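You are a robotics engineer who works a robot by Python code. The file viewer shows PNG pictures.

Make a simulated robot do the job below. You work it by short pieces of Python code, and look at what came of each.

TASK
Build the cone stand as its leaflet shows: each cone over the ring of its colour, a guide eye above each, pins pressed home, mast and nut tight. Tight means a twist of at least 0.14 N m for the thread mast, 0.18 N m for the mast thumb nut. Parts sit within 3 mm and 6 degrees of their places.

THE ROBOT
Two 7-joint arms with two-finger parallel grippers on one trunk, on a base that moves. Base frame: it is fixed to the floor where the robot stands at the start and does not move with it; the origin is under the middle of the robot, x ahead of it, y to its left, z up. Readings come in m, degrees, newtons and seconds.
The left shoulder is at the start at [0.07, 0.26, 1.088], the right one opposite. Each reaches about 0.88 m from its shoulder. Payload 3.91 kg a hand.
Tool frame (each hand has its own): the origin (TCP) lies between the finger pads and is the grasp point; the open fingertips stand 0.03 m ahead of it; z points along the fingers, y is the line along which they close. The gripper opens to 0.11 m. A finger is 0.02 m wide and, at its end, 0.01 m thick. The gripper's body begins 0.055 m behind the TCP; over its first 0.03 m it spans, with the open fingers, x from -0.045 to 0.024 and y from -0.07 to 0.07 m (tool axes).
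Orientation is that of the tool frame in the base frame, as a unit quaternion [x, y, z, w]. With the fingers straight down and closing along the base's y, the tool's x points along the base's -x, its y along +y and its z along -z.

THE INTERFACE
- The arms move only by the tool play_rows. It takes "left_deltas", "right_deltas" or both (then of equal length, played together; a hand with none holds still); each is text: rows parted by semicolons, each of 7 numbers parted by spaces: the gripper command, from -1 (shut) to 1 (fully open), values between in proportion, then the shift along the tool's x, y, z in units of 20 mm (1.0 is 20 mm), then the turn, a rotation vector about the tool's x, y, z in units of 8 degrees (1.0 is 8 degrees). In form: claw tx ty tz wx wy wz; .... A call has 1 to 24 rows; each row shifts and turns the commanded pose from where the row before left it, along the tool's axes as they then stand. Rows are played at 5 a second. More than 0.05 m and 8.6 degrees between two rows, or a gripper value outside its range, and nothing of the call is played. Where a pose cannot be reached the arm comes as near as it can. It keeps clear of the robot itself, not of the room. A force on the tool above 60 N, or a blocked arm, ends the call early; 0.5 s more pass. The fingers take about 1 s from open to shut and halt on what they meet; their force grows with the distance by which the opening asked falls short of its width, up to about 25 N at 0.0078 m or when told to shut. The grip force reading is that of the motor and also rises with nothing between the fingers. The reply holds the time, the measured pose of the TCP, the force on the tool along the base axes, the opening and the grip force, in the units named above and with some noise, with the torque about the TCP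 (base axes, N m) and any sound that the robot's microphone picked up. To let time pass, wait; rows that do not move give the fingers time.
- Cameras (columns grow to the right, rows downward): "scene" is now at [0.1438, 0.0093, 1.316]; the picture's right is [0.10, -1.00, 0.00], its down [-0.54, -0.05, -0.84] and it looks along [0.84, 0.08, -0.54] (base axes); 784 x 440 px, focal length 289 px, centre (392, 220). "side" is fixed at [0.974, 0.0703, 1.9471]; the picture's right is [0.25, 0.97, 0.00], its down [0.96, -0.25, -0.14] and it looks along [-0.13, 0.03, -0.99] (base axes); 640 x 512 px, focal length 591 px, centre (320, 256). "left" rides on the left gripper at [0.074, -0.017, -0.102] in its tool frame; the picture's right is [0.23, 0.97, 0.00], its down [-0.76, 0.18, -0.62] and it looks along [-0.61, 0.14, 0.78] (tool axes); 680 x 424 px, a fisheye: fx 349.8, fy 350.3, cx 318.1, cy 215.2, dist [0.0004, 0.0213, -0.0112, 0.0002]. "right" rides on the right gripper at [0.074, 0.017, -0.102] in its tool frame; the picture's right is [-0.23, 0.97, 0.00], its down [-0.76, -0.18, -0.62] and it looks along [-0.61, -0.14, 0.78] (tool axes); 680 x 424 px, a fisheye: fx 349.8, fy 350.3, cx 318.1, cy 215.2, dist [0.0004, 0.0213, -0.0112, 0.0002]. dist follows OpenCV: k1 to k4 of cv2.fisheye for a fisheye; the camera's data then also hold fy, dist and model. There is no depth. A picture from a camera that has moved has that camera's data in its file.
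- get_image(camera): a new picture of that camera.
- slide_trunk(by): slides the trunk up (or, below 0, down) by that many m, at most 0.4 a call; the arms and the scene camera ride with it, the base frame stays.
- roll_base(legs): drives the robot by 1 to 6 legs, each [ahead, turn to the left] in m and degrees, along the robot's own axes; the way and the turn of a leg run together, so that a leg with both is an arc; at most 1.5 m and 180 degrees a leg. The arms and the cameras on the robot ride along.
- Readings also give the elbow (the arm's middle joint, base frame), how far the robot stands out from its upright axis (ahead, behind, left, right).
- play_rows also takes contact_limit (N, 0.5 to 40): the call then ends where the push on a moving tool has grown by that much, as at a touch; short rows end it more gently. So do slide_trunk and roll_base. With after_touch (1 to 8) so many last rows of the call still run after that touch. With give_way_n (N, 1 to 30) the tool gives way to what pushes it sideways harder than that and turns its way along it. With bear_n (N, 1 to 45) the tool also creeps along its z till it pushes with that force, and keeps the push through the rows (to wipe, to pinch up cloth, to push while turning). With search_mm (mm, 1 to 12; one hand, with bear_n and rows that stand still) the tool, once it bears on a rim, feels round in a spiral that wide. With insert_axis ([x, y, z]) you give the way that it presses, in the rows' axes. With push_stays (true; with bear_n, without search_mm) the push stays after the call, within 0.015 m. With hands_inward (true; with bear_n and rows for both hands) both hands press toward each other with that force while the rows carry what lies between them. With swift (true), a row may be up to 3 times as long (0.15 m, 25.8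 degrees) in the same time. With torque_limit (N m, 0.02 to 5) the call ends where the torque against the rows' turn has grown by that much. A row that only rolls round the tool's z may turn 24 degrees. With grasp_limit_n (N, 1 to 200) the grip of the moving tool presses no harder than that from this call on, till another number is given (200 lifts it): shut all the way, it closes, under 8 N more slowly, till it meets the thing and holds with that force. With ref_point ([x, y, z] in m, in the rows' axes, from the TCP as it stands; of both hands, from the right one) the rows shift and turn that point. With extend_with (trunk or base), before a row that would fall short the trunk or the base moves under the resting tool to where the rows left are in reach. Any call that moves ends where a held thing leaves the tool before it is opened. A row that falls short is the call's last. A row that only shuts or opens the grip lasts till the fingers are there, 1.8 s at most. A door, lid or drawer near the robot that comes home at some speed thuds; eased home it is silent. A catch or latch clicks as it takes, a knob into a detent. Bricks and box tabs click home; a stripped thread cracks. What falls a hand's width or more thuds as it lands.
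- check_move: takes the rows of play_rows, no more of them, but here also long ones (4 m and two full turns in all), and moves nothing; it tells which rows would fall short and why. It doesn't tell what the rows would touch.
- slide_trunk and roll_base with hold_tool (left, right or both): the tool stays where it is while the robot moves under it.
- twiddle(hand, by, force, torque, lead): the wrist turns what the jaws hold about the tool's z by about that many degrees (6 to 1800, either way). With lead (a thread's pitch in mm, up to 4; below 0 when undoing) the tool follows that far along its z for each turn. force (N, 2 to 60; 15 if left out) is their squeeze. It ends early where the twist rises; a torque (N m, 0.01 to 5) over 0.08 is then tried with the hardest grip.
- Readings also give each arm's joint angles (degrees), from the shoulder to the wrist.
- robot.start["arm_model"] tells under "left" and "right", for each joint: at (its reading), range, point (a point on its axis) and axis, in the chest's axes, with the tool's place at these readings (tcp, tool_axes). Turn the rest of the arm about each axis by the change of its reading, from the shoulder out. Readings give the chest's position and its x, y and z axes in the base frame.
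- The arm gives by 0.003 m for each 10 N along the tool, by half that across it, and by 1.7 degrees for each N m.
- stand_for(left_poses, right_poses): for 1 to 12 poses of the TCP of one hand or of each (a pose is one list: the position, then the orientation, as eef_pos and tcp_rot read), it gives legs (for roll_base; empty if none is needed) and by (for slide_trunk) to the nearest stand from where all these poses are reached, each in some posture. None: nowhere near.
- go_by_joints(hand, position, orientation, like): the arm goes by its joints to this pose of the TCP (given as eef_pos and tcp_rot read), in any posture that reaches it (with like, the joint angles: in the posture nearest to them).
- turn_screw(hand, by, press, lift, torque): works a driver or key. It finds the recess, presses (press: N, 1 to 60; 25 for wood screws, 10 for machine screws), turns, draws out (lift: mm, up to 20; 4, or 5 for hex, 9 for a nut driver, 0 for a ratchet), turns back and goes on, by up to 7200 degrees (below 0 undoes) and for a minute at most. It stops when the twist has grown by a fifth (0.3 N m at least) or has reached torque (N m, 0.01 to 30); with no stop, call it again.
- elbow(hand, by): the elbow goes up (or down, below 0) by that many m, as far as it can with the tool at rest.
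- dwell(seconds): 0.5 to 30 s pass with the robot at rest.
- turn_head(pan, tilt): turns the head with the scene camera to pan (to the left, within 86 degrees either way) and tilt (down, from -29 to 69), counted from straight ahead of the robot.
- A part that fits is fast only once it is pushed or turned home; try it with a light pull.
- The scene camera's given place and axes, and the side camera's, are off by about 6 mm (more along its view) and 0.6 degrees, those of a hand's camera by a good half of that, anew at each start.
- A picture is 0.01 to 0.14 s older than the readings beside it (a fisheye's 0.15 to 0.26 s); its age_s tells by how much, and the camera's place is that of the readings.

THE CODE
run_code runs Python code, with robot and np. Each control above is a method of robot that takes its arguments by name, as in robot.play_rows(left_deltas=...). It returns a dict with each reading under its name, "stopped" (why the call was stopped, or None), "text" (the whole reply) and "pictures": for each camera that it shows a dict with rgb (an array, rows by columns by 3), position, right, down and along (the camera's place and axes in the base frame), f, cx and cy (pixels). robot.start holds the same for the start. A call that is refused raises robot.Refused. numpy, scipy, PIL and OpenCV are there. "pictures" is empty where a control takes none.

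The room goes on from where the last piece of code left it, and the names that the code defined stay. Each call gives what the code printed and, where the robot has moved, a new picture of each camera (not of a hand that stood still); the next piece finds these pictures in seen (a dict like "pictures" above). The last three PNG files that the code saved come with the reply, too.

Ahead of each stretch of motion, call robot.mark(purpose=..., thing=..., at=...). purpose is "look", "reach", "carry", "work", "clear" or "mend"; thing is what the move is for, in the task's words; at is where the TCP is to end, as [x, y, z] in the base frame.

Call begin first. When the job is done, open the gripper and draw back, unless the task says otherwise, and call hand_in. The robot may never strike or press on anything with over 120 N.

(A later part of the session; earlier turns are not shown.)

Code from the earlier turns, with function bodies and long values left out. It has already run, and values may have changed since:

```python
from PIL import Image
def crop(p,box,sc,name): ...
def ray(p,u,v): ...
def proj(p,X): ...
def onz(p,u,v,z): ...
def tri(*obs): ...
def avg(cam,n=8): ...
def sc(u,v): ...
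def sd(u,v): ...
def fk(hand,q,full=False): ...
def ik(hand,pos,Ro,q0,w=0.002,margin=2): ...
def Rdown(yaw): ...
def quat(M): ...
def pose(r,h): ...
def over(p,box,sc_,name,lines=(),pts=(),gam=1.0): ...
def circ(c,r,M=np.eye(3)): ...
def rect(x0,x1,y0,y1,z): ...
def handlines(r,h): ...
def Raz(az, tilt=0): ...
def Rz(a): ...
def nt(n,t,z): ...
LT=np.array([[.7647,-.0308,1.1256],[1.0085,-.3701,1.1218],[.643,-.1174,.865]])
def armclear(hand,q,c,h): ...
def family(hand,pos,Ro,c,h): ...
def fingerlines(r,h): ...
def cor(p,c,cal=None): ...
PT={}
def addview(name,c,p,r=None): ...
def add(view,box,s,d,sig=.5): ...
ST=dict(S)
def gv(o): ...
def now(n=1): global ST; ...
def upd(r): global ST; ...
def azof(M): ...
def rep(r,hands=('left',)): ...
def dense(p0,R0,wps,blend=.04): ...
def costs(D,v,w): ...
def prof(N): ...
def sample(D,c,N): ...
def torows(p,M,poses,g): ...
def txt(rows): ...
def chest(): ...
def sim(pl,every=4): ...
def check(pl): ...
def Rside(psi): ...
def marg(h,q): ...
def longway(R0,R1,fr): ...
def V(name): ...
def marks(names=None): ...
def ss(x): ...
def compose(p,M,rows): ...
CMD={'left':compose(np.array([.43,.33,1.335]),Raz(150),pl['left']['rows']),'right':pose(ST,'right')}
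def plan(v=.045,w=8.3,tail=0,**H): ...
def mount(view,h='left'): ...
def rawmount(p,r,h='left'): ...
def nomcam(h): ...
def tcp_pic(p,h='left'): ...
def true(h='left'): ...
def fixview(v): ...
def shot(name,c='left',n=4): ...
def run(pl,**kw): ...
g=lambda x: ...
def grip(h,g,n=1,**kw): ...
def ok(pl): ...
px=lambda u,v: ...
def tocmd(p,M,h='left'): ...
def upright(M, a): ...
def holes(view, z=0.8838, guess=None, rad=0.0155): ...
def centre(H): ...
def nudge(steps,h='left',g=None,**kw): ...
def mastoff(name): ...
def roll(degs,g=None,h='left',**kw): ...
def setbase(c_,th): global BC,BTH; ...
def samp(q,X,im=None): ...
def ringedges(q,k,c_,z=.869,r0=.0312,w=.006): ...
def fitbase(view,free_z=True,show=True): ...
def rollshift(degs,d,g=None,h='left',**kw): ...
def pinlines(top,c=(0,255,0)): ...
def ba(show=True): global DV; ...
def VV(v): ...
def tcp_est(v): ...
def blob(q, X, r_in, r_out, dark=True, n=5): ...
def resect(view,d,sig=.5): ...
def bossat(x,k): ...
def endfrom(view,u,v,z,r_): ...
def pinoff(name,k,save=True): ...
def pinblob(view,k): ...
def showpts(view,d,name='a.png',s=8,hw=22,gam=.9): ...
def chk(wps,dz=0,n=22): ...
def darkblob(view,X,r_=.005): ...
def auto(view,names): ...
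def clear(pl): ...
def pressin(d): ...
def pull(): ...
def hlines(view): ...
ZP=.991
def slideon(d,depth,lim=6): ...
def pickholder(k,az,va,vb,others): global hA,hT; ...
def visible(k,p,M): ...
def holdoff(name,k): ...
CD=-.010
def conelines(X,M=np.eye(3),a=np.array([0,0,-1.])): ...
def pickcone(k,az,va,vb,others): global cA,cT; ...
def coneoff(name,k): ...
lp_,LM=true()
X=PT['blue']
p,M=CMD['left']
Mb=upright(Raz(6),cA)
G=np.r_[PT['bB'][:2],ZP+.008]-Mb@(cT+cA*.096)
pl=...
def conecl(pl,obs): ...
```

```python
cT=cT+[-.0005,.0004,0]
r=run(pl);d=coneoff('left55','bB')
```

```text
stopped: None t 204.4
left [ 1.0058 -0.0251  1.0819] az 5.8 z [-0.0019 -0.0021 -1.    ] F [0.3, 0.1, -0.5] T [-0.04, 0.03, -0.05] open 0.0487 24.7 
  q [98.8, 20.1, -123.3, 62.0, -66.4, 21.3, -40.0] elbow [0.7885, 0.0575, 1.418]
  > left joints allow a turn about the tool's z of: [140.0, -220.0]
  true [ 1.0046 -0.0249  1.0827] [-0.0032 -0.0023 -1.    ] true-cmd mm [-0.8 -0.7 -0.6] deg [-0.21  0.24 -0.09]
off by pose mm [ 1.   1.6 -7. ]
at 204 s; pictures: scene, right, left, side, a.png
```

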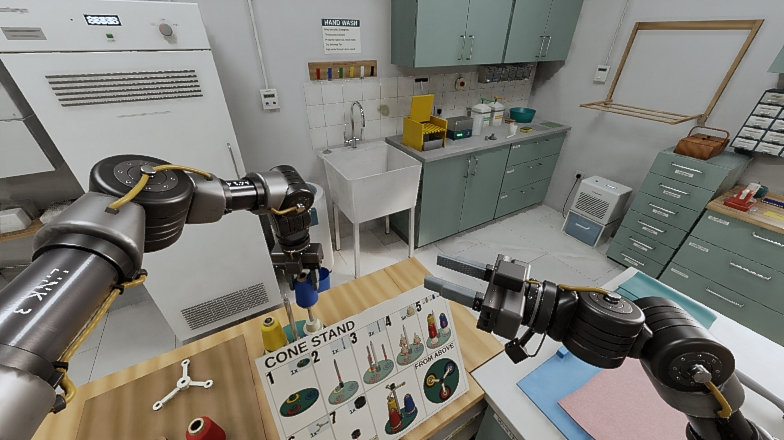

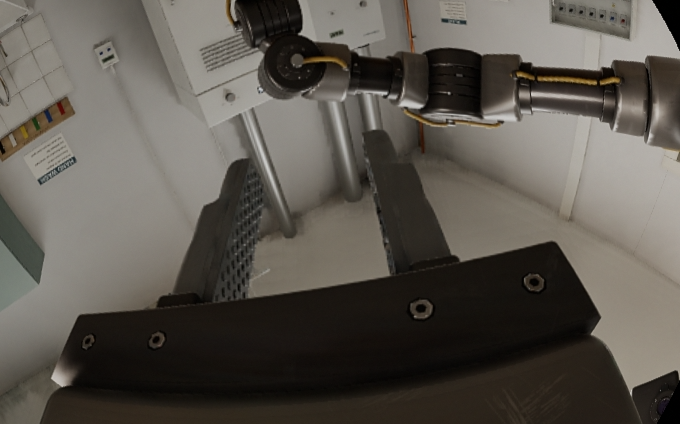

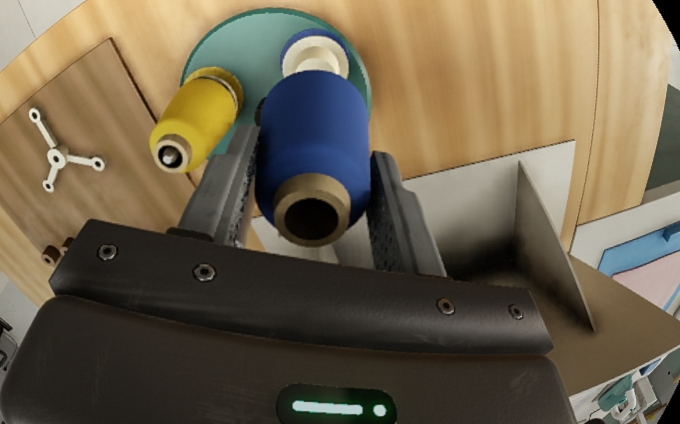

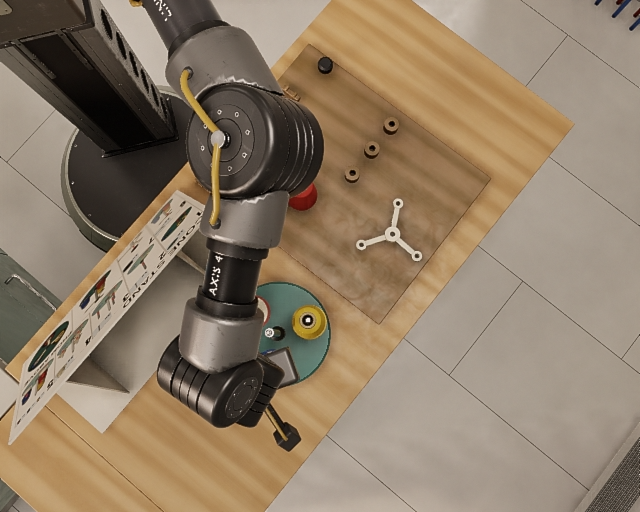

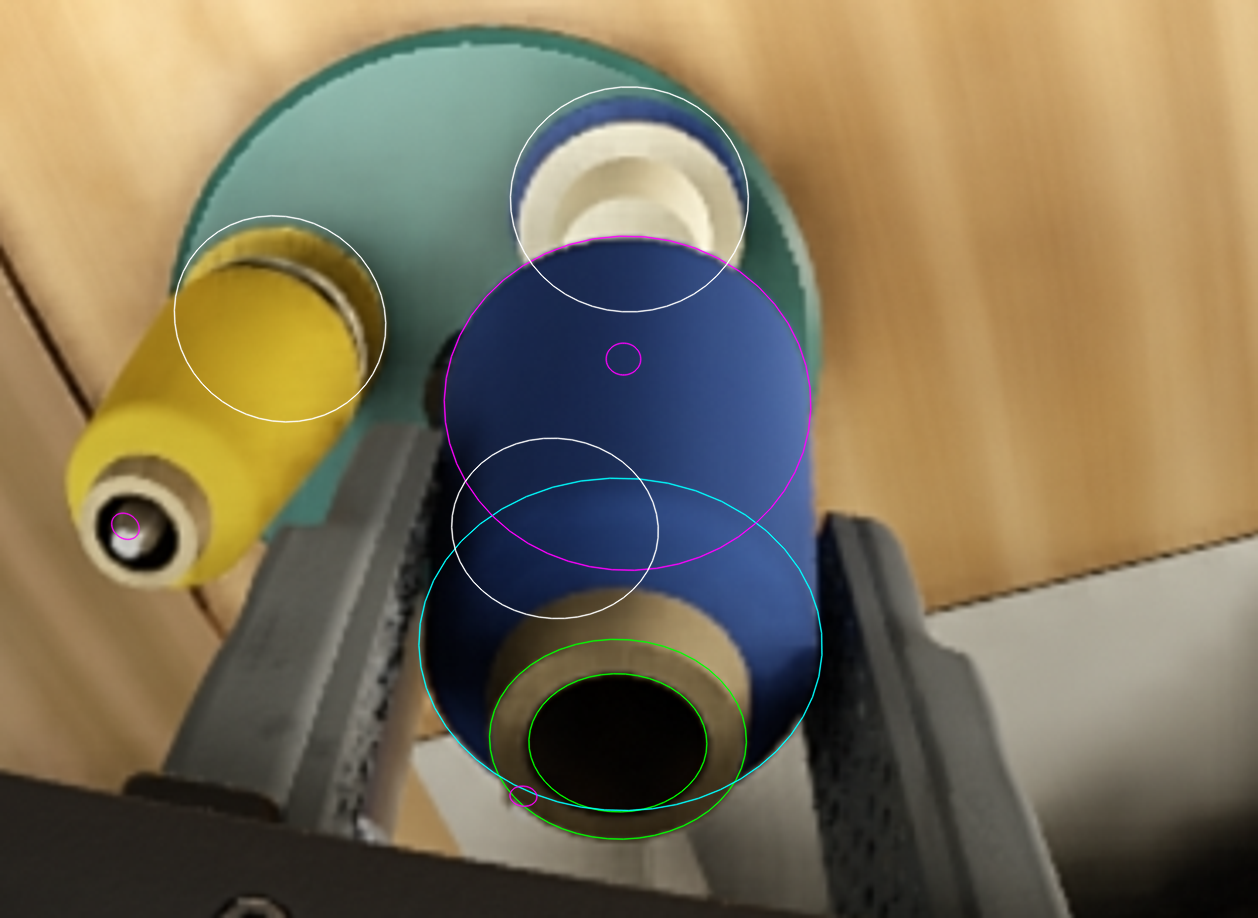

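```python
x=fitbase('left55',False);lp_,LM=true();print((bossat(x,'bB')-(lp_+LM@(cT+cA*.096)))*1000)
r=slideon(np.array([-.0012,.0007,-.007]),ZP-.889,lim=7)
shot('left56');print('cone top z',ST['left_eef_pos'][2]-cT[2],true()[0][2]-cT[2]);lp_,LM=true()
over(V('left56'),(220,30,420,260),4,'a.png',conelines(lp_+LM@cT,LM,LM@cA),gam=.7)
```

```text
left55 centre [0.9472 0.0004] th -0.23 z 0.8690 r 0.0310 {'bR': 0, 'bB': 10, 'bY': 16} rms 0.54
[  -1.2416    1.343  -114.3998]
stopped: stopped in row 21 (left hand): the force on the tool changed by as much as was asked; the commanded pose now lies on the row's line, as far along as the tool got t 210.2
left [ 1.0068 -0.0238  0.9758] az 5.8 z [ 0.0001 -0.002  -1.    ] F [0.8, -0.7, -0.4] T [0.02, -0.04, -0.01] open 0.0487 24.9 
  q [87.0, 16.6, -125.3, 51.5, -58.5, 19.2, -42.7] elbow [0.7962, 0.0366, 1.3436]
  > left joints allow a turn about the tool's z of: [140.0, -240.0]
  > stopped in row 21 (left hand): the force on the tool changed by as much as was asked; the commanded pose now lies on the row's line, as far along as the tool got
  true [ 1.0058 -0.023   0.9768] [-0.0016 -0.     -1.    ] true-cmd mm [1.6 0.5 5.5] deg [-0.08  0.15  0.09]
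cone top z 0.9875062934360682 0.9885181934961836
at 210 s; pictures: scene, left, side, a.png
```

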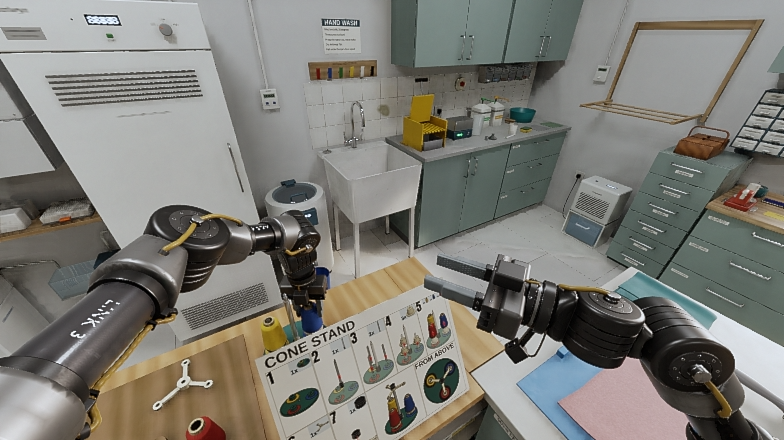

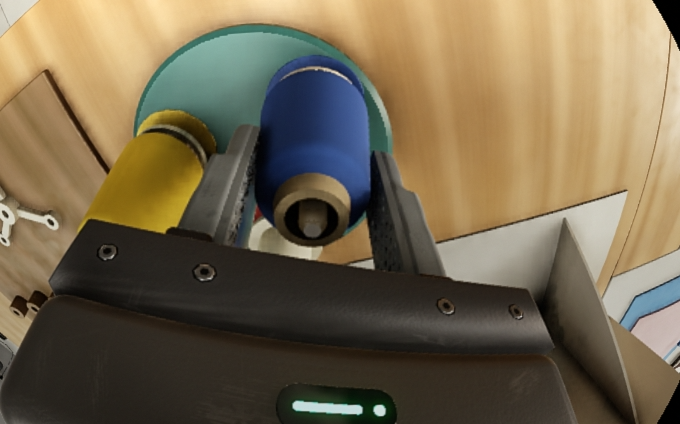

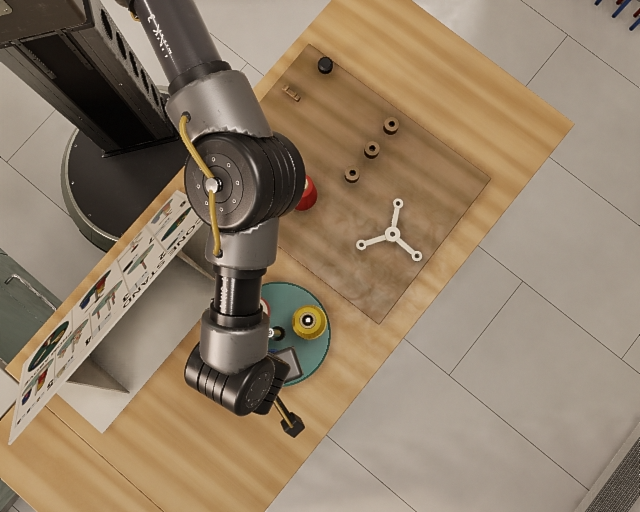

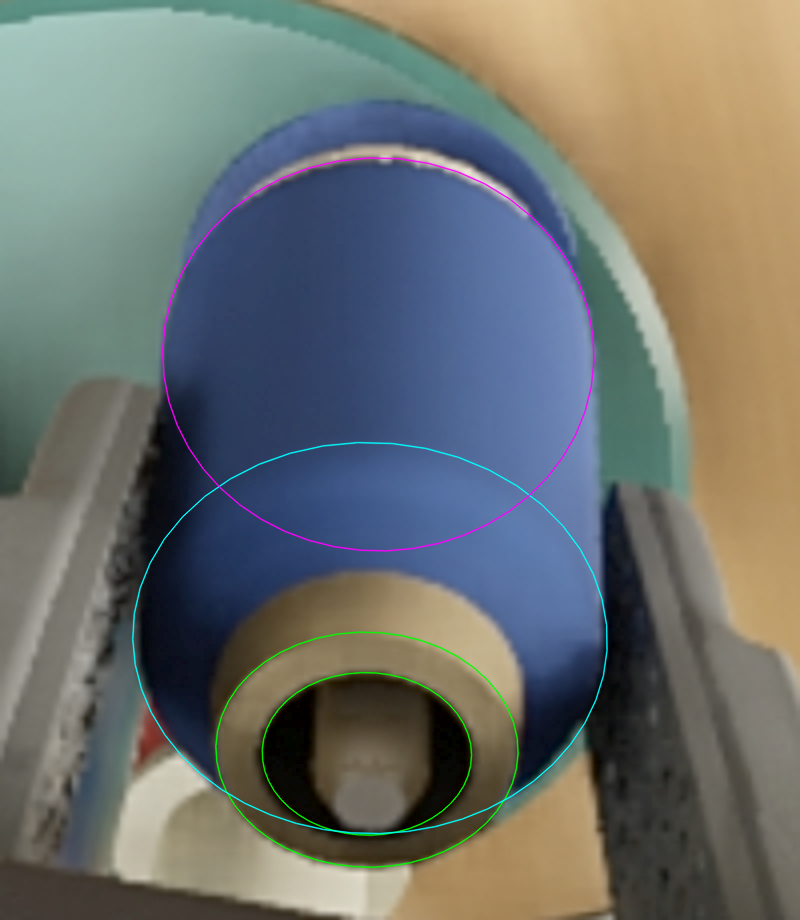

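```python
robot.mark(purpose='clear',thing='blue cone',at=[1.005,-.024,1.052])
r=grip('left',gv(.066),2);shot('left57');lp_,LM=true()
Image.fromarray(np.hstack([over(V(v),(265,165,360,255),6.5,None,gam=.6) for v in ('left56','left57')])).save('a.png')
```

```text
stopped: None t 210.9
left [ 1.0056 -0.023   0.9744] az 5.8 z [ 0.0001 -0.002  -1.    ] F [0.8, -0.1, -0.1] T [-0.01, 0.0, 0.0] open 0.0657 0.1 
  q [86.9, 16.9, -125.2, 51.9, -58.4, 18.9, -42.6] elbow [0.7947, 0.0355, 1.3448]
  > left_mean force: [0.26, 0.07, 0.7]
  > right_mean force: [-0.35, 0.13, -0.15]
  > left joints allow a turn about the tool's z of: [140.0, -240.0]
at 211 s; pictures: scene, left, side, a.png
```

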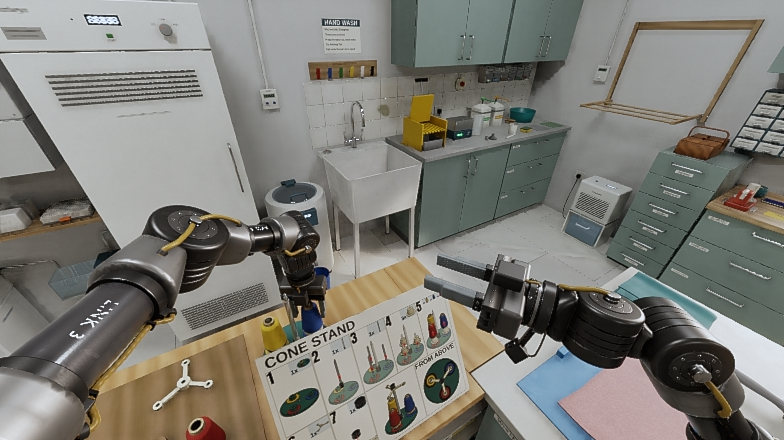

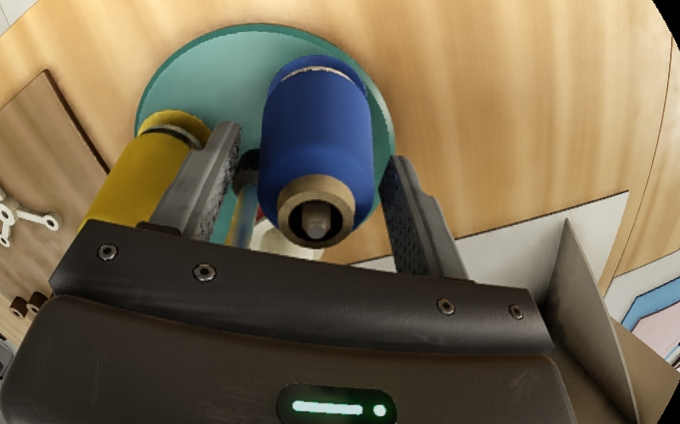

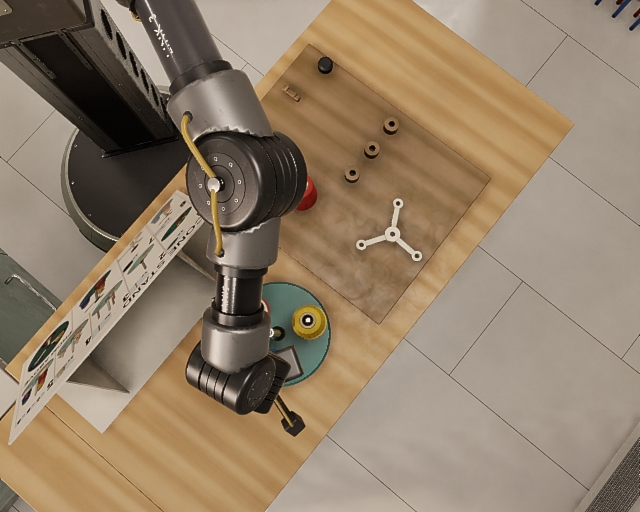

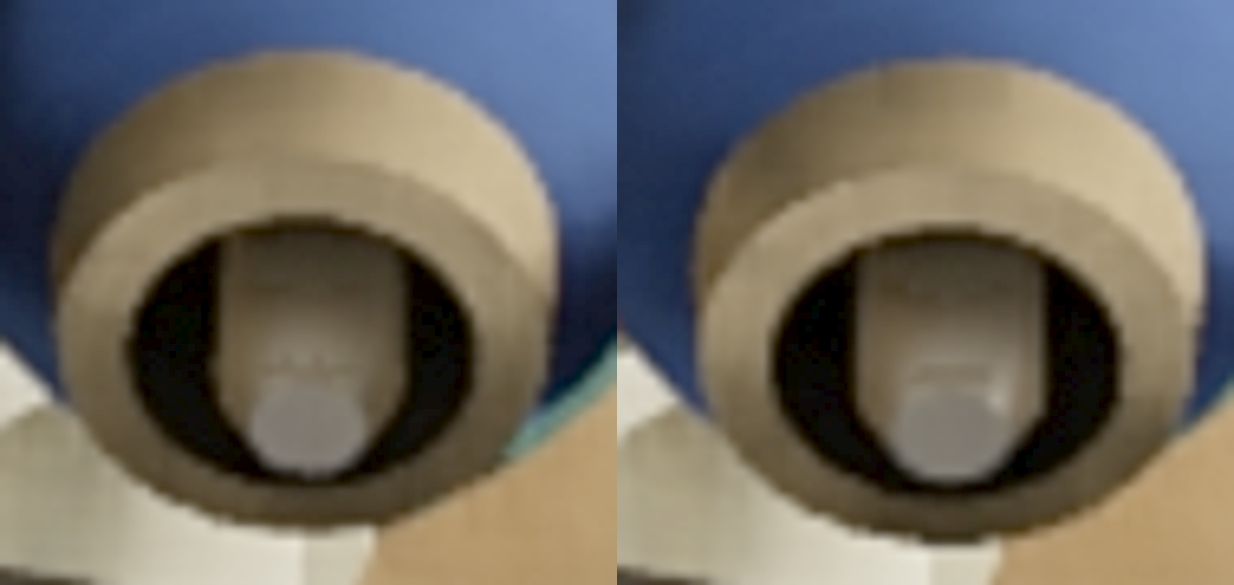

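```python
p,M=CMD['left'];X=PT['red']
robot.mark(purpose='reach',thing='red cone',at=(X+[0,0,CD]).tolist())
pl=plan(tail=1,left=dict(wps=[([p[0],p[1],1.052],M,.02),([1.005,.04,1.056],None,.03),([.94,.10,1.054],None,.05),([X[0],X[1],1.03],None,.02),(X+[0,0,.045],Raz(63))],g=gv(.07),gat=.6))
assert clear(pl)>.09 and ok(pl);r=run(pl)
pickcone('red',63,'left58','left59',[])
p,M=CMD['left'];Mb=upright(Raz(63),cA);G=np.r_[PT['bR'][:2],ZP+.008]-Mb@(cT+cA*.096)
robot.mark(purpose='carry',thing='red cone',at=[G[0],G[1],.98])
pl=plan(tail=1,v=.04,left=dict(wps=[(p+[0,0,.04],M,.025),([.845,.065,1.105],None,.04),([G[0],G[1],1.103],Mb,.015),(G,Mb)]))
conecl(pl,dict(yel=(np.r_[PT['bY'][:2],ZP],.026),mast=(np.r_[BC,1.084],.006),leaf=(LT[0],.03)))
assert clear(pl)>.095 and ok(pl);r=run(pl)
d=coneoff('left60','bR');x=fitbase('left60',False);lp_,LM=true();print((bossat(x,'bR')-(lp_+LM@(cT+cA*.096)))*1000)
```

```text
arm axis to leaflet 0.142 q end [  90.   66. -118.  125.  -67.  -15.   29.]
stopped: None t 213.9
left [0.7132 0.1043 1.0014] az 62.9 z [ 0.0007  0.0027 -1.    ] F [0.3, -0.2, 0.2] T [-0.02, -0.02, -0.02] open 0.0697 0.1 
  q [90.6, 65.8, -119.6, 124.9, -65.5, -16.1, 28.6] elbow [0.6077, 0.2886, 1.3696]
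  > left joints allow a turn about the tool's z of: [200.0, -140.0]
  true [0.7129 0.1053 1.0035] [ 0.0024  0.0036 -1.    ] true-cmd mm [ 0.6  2.1 -2.2] deg [ 0.21 -0.14 -0.1 ]
red [316.7 145.8] r 9.1; 
left58 [-1.32  0.95  0.17 -0.04 -0.05 -0.01] res [-0.1  0.1]
[-0.001   0.0015 -0.0016]
[0.7124 0.1033 0.9607] [0.7123 0.1032 0.9607]
stopped: None t 215.4
left [0.7102 0.1044 0.9474] az 62.8 z [ 0.0024  0.0038 -1.    ] F [-0.8, 0.7, 0.1] T [-0.02, -0.01, 0.0] open 0.0697 0.2 
  q [81.9, 63.3, -120.1, 118.6, -57.7, -20.4, 23.4] elbow [0.6162, 0.2791, 1.3381]
  > left joints allow a turn about the tool's z of: [190.0, -150.0]
  true [0.7101 0.1038 0.9484] [ 0.0036  0.0024 -1.    ] true-cmd mm [-3.   1.6 -2.8] deg [ 0.14 -0.21 -0.18]
stopped: None t 216.6
left [0.7107 0.1045 0.9472] az 62.8 z [ 0.0034  0.0021 -1.    ] F [-0.2, 0.6, 0.5] T [0.01, 0.0, 0.01] open 0.0485 25.1 
  q [81.9, 63.3, -120.1, 118.5, -57.7, -20.2, 23.3] elbow [0.6162, 0.2791, 1.3381]
  > left_mean force: [0.02, -0.18, -0.05]
  > right_mean force: [-0.04, -0.04, 0.2]
  > left joints allow a turn about the tool's z of: [190.0, -150.0]
[-0.0001  0.0024 -0.0131] [-0.0028  0.0004  1.    ] None
yel clear 0.028; mast clear 0.025; leaf clear 0.054; 
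arm axis to leaflet 0.129 q end [  94.   35. -103.   95.  -79.    2.   33.]
stopped: None t 219.2
left [ 0.8954 -0.0357  1.08  ] az 62.8 z [ 0.0034  0.0021 -1.    ] F [-0.1, -0.5, -0.3] T [0.0, 0.01, 0.0] open 0.0485 24.9 
  q [99.2, 33.4, -114.0, 97.1, -70.3, 5.2, 35.9] elbow [0.755, 0.1402, 1.419]
  > left joints allow a turn about the tool's z of: [210.0, -140.0]
  true [ 0.8965 -0.0356  1.0808] [ 0.0033  0.0019 -1.    ] true-cmd mm [-2.8 -1.8 -1.1] deg [-0.04 -0.13 -0.1 ]
off by pose mm [ 3.2  2.  -6.5]
left60 centre [0.9498 0.0009] th 0.23 z 0.8690 r 0.0312 {'bR': 12, 'bB': 6, 'bY': 0} rms 0.12
[   2.6083    2.2838 -113.8803]
at 219 s; pictures: scene, right, left, side, b.png, a.png
```

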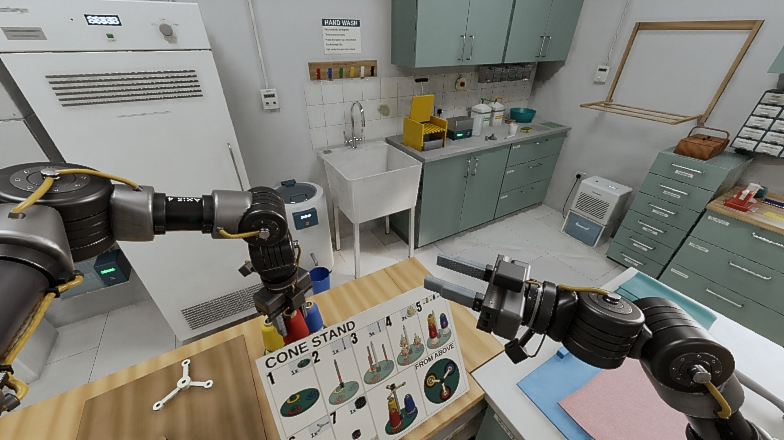

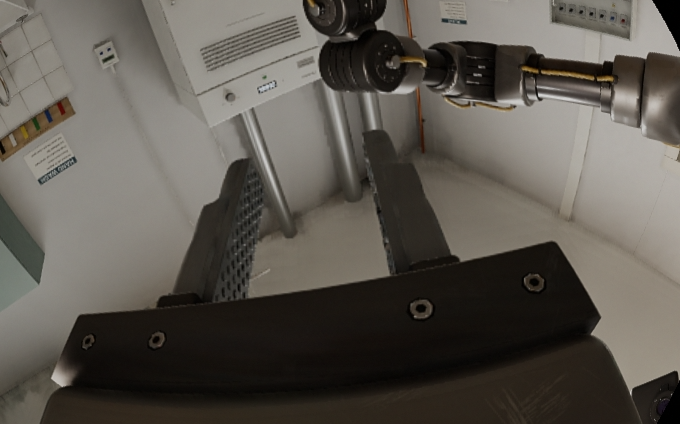

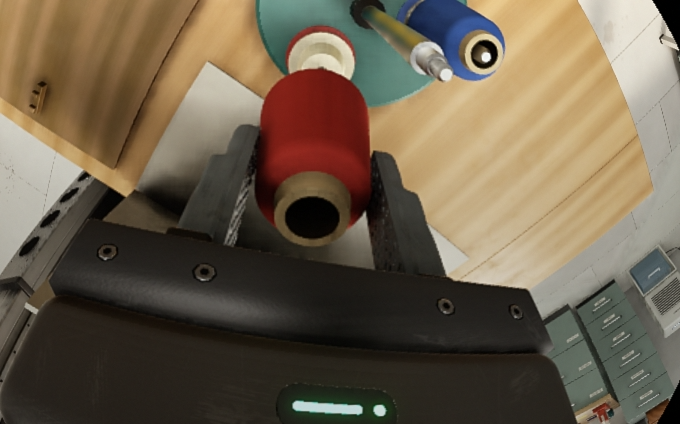

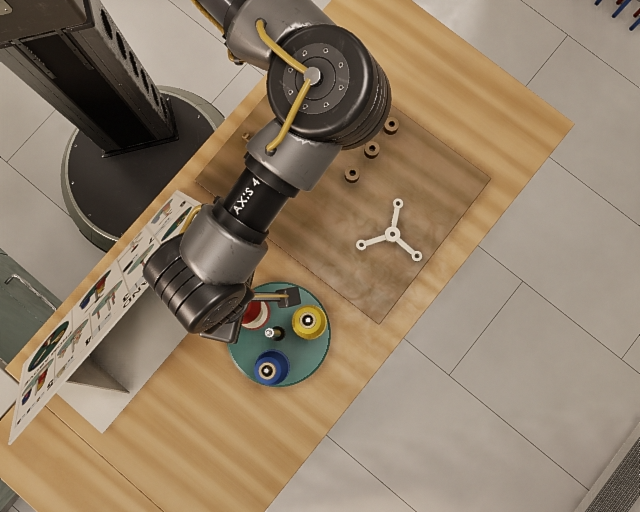

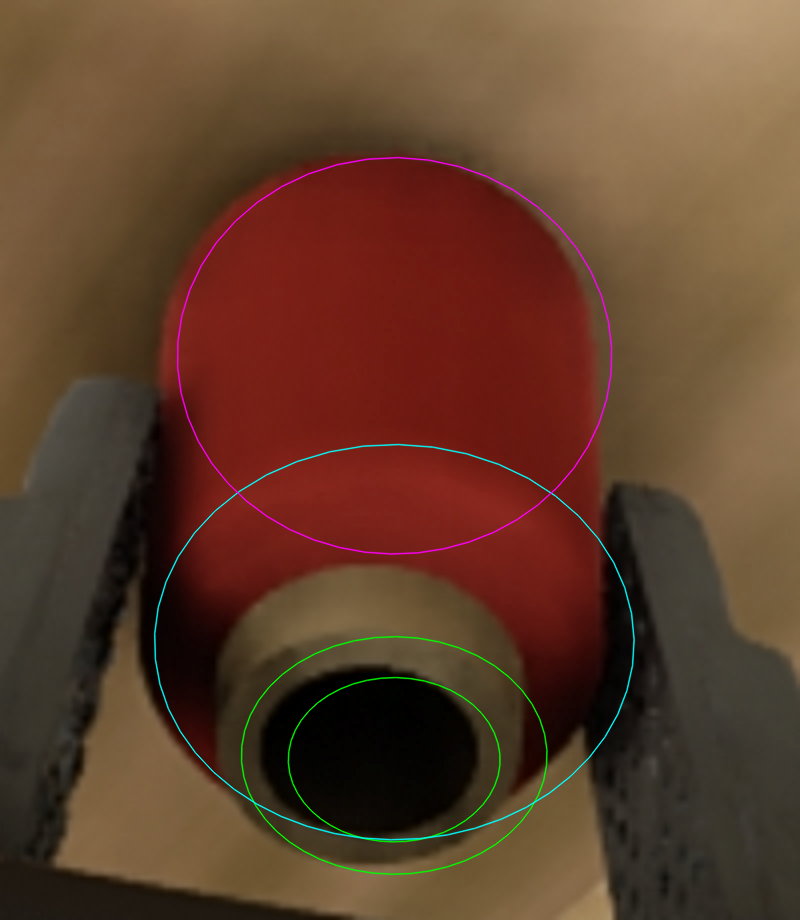

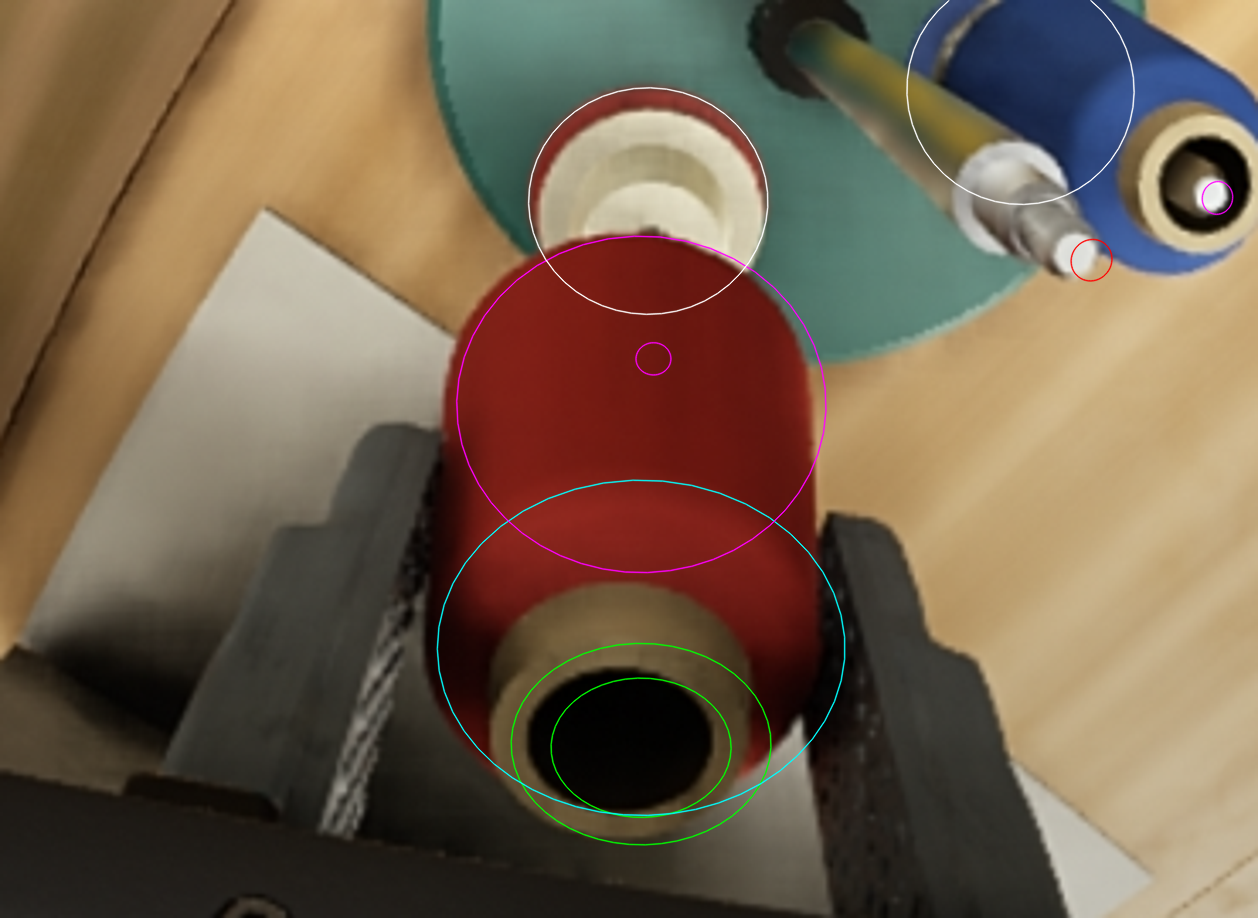

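```python
cT=onz(mount('left60'),130+620/3.4,739/3.4+1.2,-.0125);print(cT)
d=bossat(x,'bR')-(lp_+LM@(cT+cA*.096));print(d)
r=nudge([[d[0]*.5,d[1]*.5,-.005],[d[0]*.3,d[1]*.3,-.012],[0,0,-.016],[0,0,-.016],[0,0,-.011],[0,0,-.005],[0,0,-.001]])
d=coneoff('left61','bR');x=fitbase('left61',False);lp_,LM=true();print((bossat(x,'bR')-(lp_+LM@(cT+cA*.096)))*1000)
```

```text
[-0.      0.0002 -0.0125]
[ 0.0045  0.0012 -0.1133]
stopped: None t 220.9
left [ 0.9011 -0.0341  1.0125] az 62.8 z [ 0.0034  0.0021 -1.    ] F [0.4, -1.2, -0.6] T [-0.01, -0.01, 0.01] open 0.0485 25.5 
  q [92.4, 31.7, -117.0, 91.3, -64.3, 1.4, 32.4] elbow [0.7654, 0.1264, 1.3825]
  > left joints allow a turn about the tool's z of: [210.0, -140.0]
  true [ 0.9003 -0.033   1.0138] [ 0.0019  0.0004 -1.    ] true-cmd mm [-2.6 -0.2 -2.1] deg [-0.13 -0.06 -0.15]
off by pose mm [ 0.5 -1.1 61.3]
left61 centre [ 0.949  -0.0003] th -0.05 z 0.8690 r 0.0313 {'bR': 23, 'bB': 18, 'bY': 0} rms 1.04
[ -0.1352  -2.2152 -46.336 ]
at 221 s; pictures: scene, right, left, side, a.png
```

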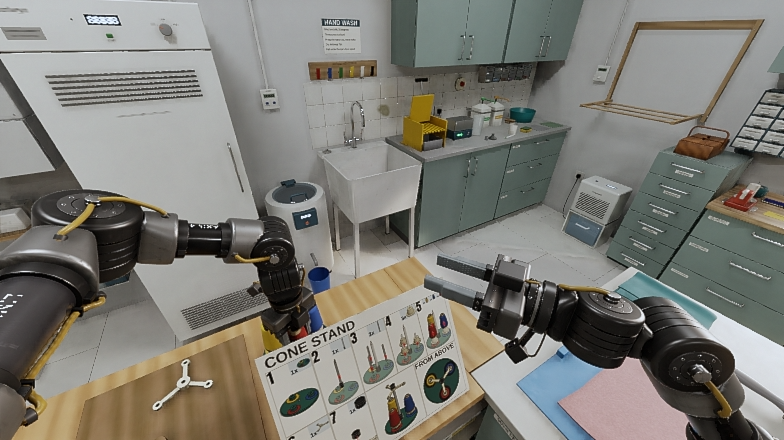

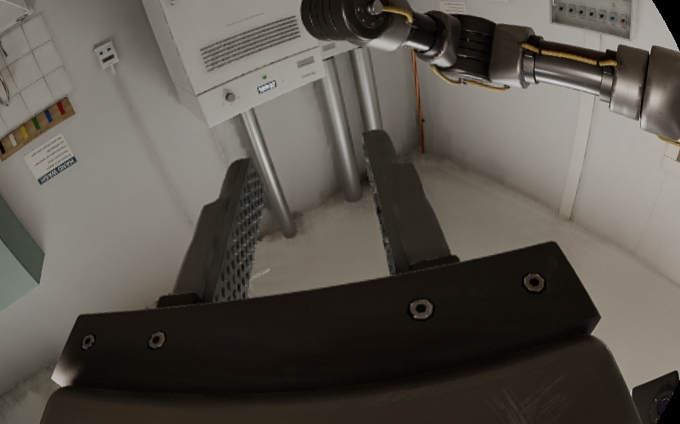

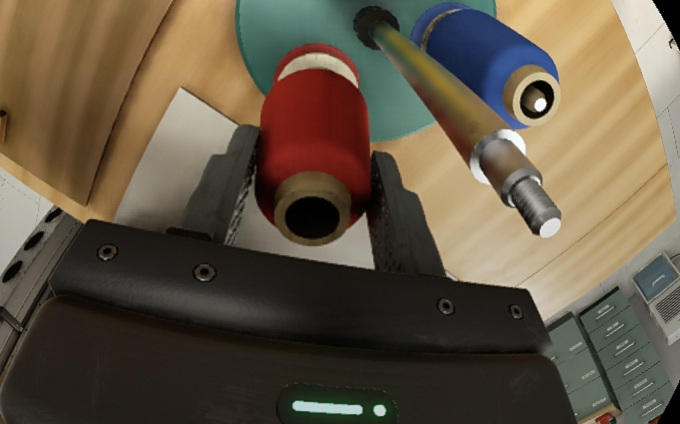

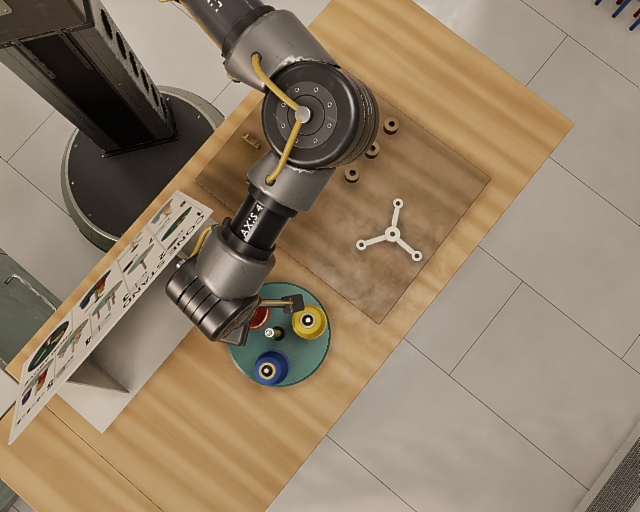

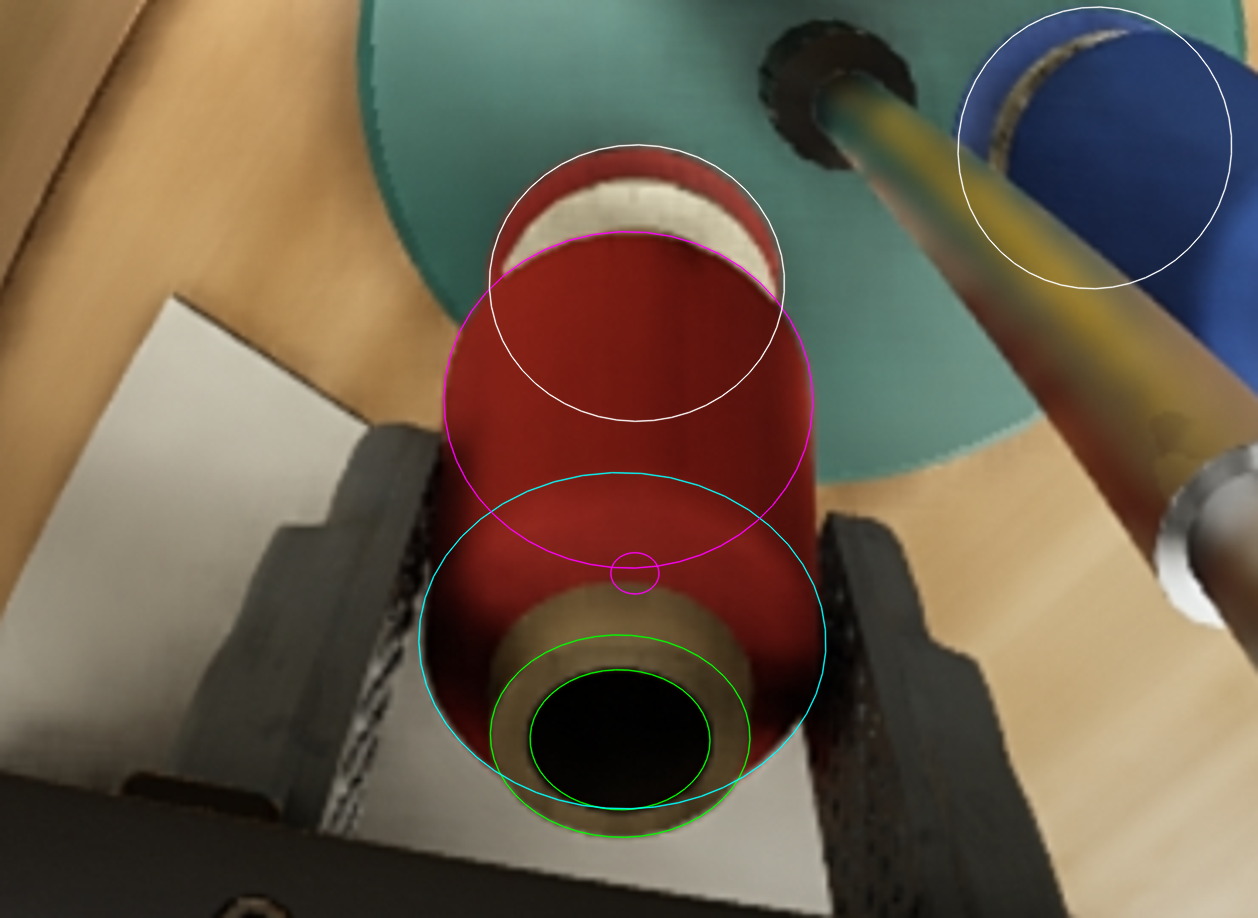

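```python
r=nudge([[0,-.0007,-.004],[0,-.0003,-.006]]+[[0,0,-.006]]*4+[[0,0,-.002]]*5,contact_limit=7)
shot('left62');print('cone top z',ST['left_eef_pos'][2]-cT[2],true()[0][2]-cT[2]);lp_,LM=true()
over(V('left62'),(220,30,420,260),4,'a.png',conelines(lp_+LM@cT,LM,LM@cA),gam=.7)
# size up the guide star and the nut from earlier pictures
ims=[over(VV('left40'),(430,195,600,290),7,None,gam=1.1),over(VV('left26'),(460,85,630,235),7,None,gam=1.1)[:900]]
Image.fromarray(np.vstack(ims)).save('b.png')
ims=[over(VV(v),(int(u[0])-30,int(u[1])-30,int(u[0])+30,int(u[1])+30),6,None,[(circ(PT['nut'],.0125),(0,255,0)),(circ(np.r_[PT['nut'][:2],.865],.015),(255,0,0))],gam=.6) for v in ('left48','left26','left40','right0') for u in [proj(VV(v),PT['nut']-[0,0,.008])]]
Image.fromarray(np.hstack(ims)).save('c.png')
```

```text
stopped: stopped in row 11 (left hand): the force on the tool changed by as much as was asked; the commanded pose now lies on the row's line, as far along as the tool got t 223.9
left [ 0.9011 -0.0332  0.975 ] az 62.8 z [ 0.  0. -1.] F [0.2, -1.3, -0.2] T [-0.05, 0.01, -0.01] open 0.0485 25.0 
  q [87.9, 30.6, -117.5, 87.5, -61.4, -0.6, 30.1] elbow [0.7655, 0.1223, 1.3568]
  > left joints allow a turn about the tool's z of: [210.0, -150.0]
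  > stopped in row 11 (left hand): the force on the tool changed by as much as was asked; the commanded pose now lies on the row's line, as far along as the tool got
  true [ 0.9016 -0.0324  0.9767] [ 0.0004  0.0015 -1.    ] true-cmd mm [-1.4  1.3  4.8] deg [-0.07  0.03 -0.04]
cone top z 0.9874999999999999 0.9891854714930245
at 224 s; pictures: scene, right, left, side, a.png, b.png, c.png
```

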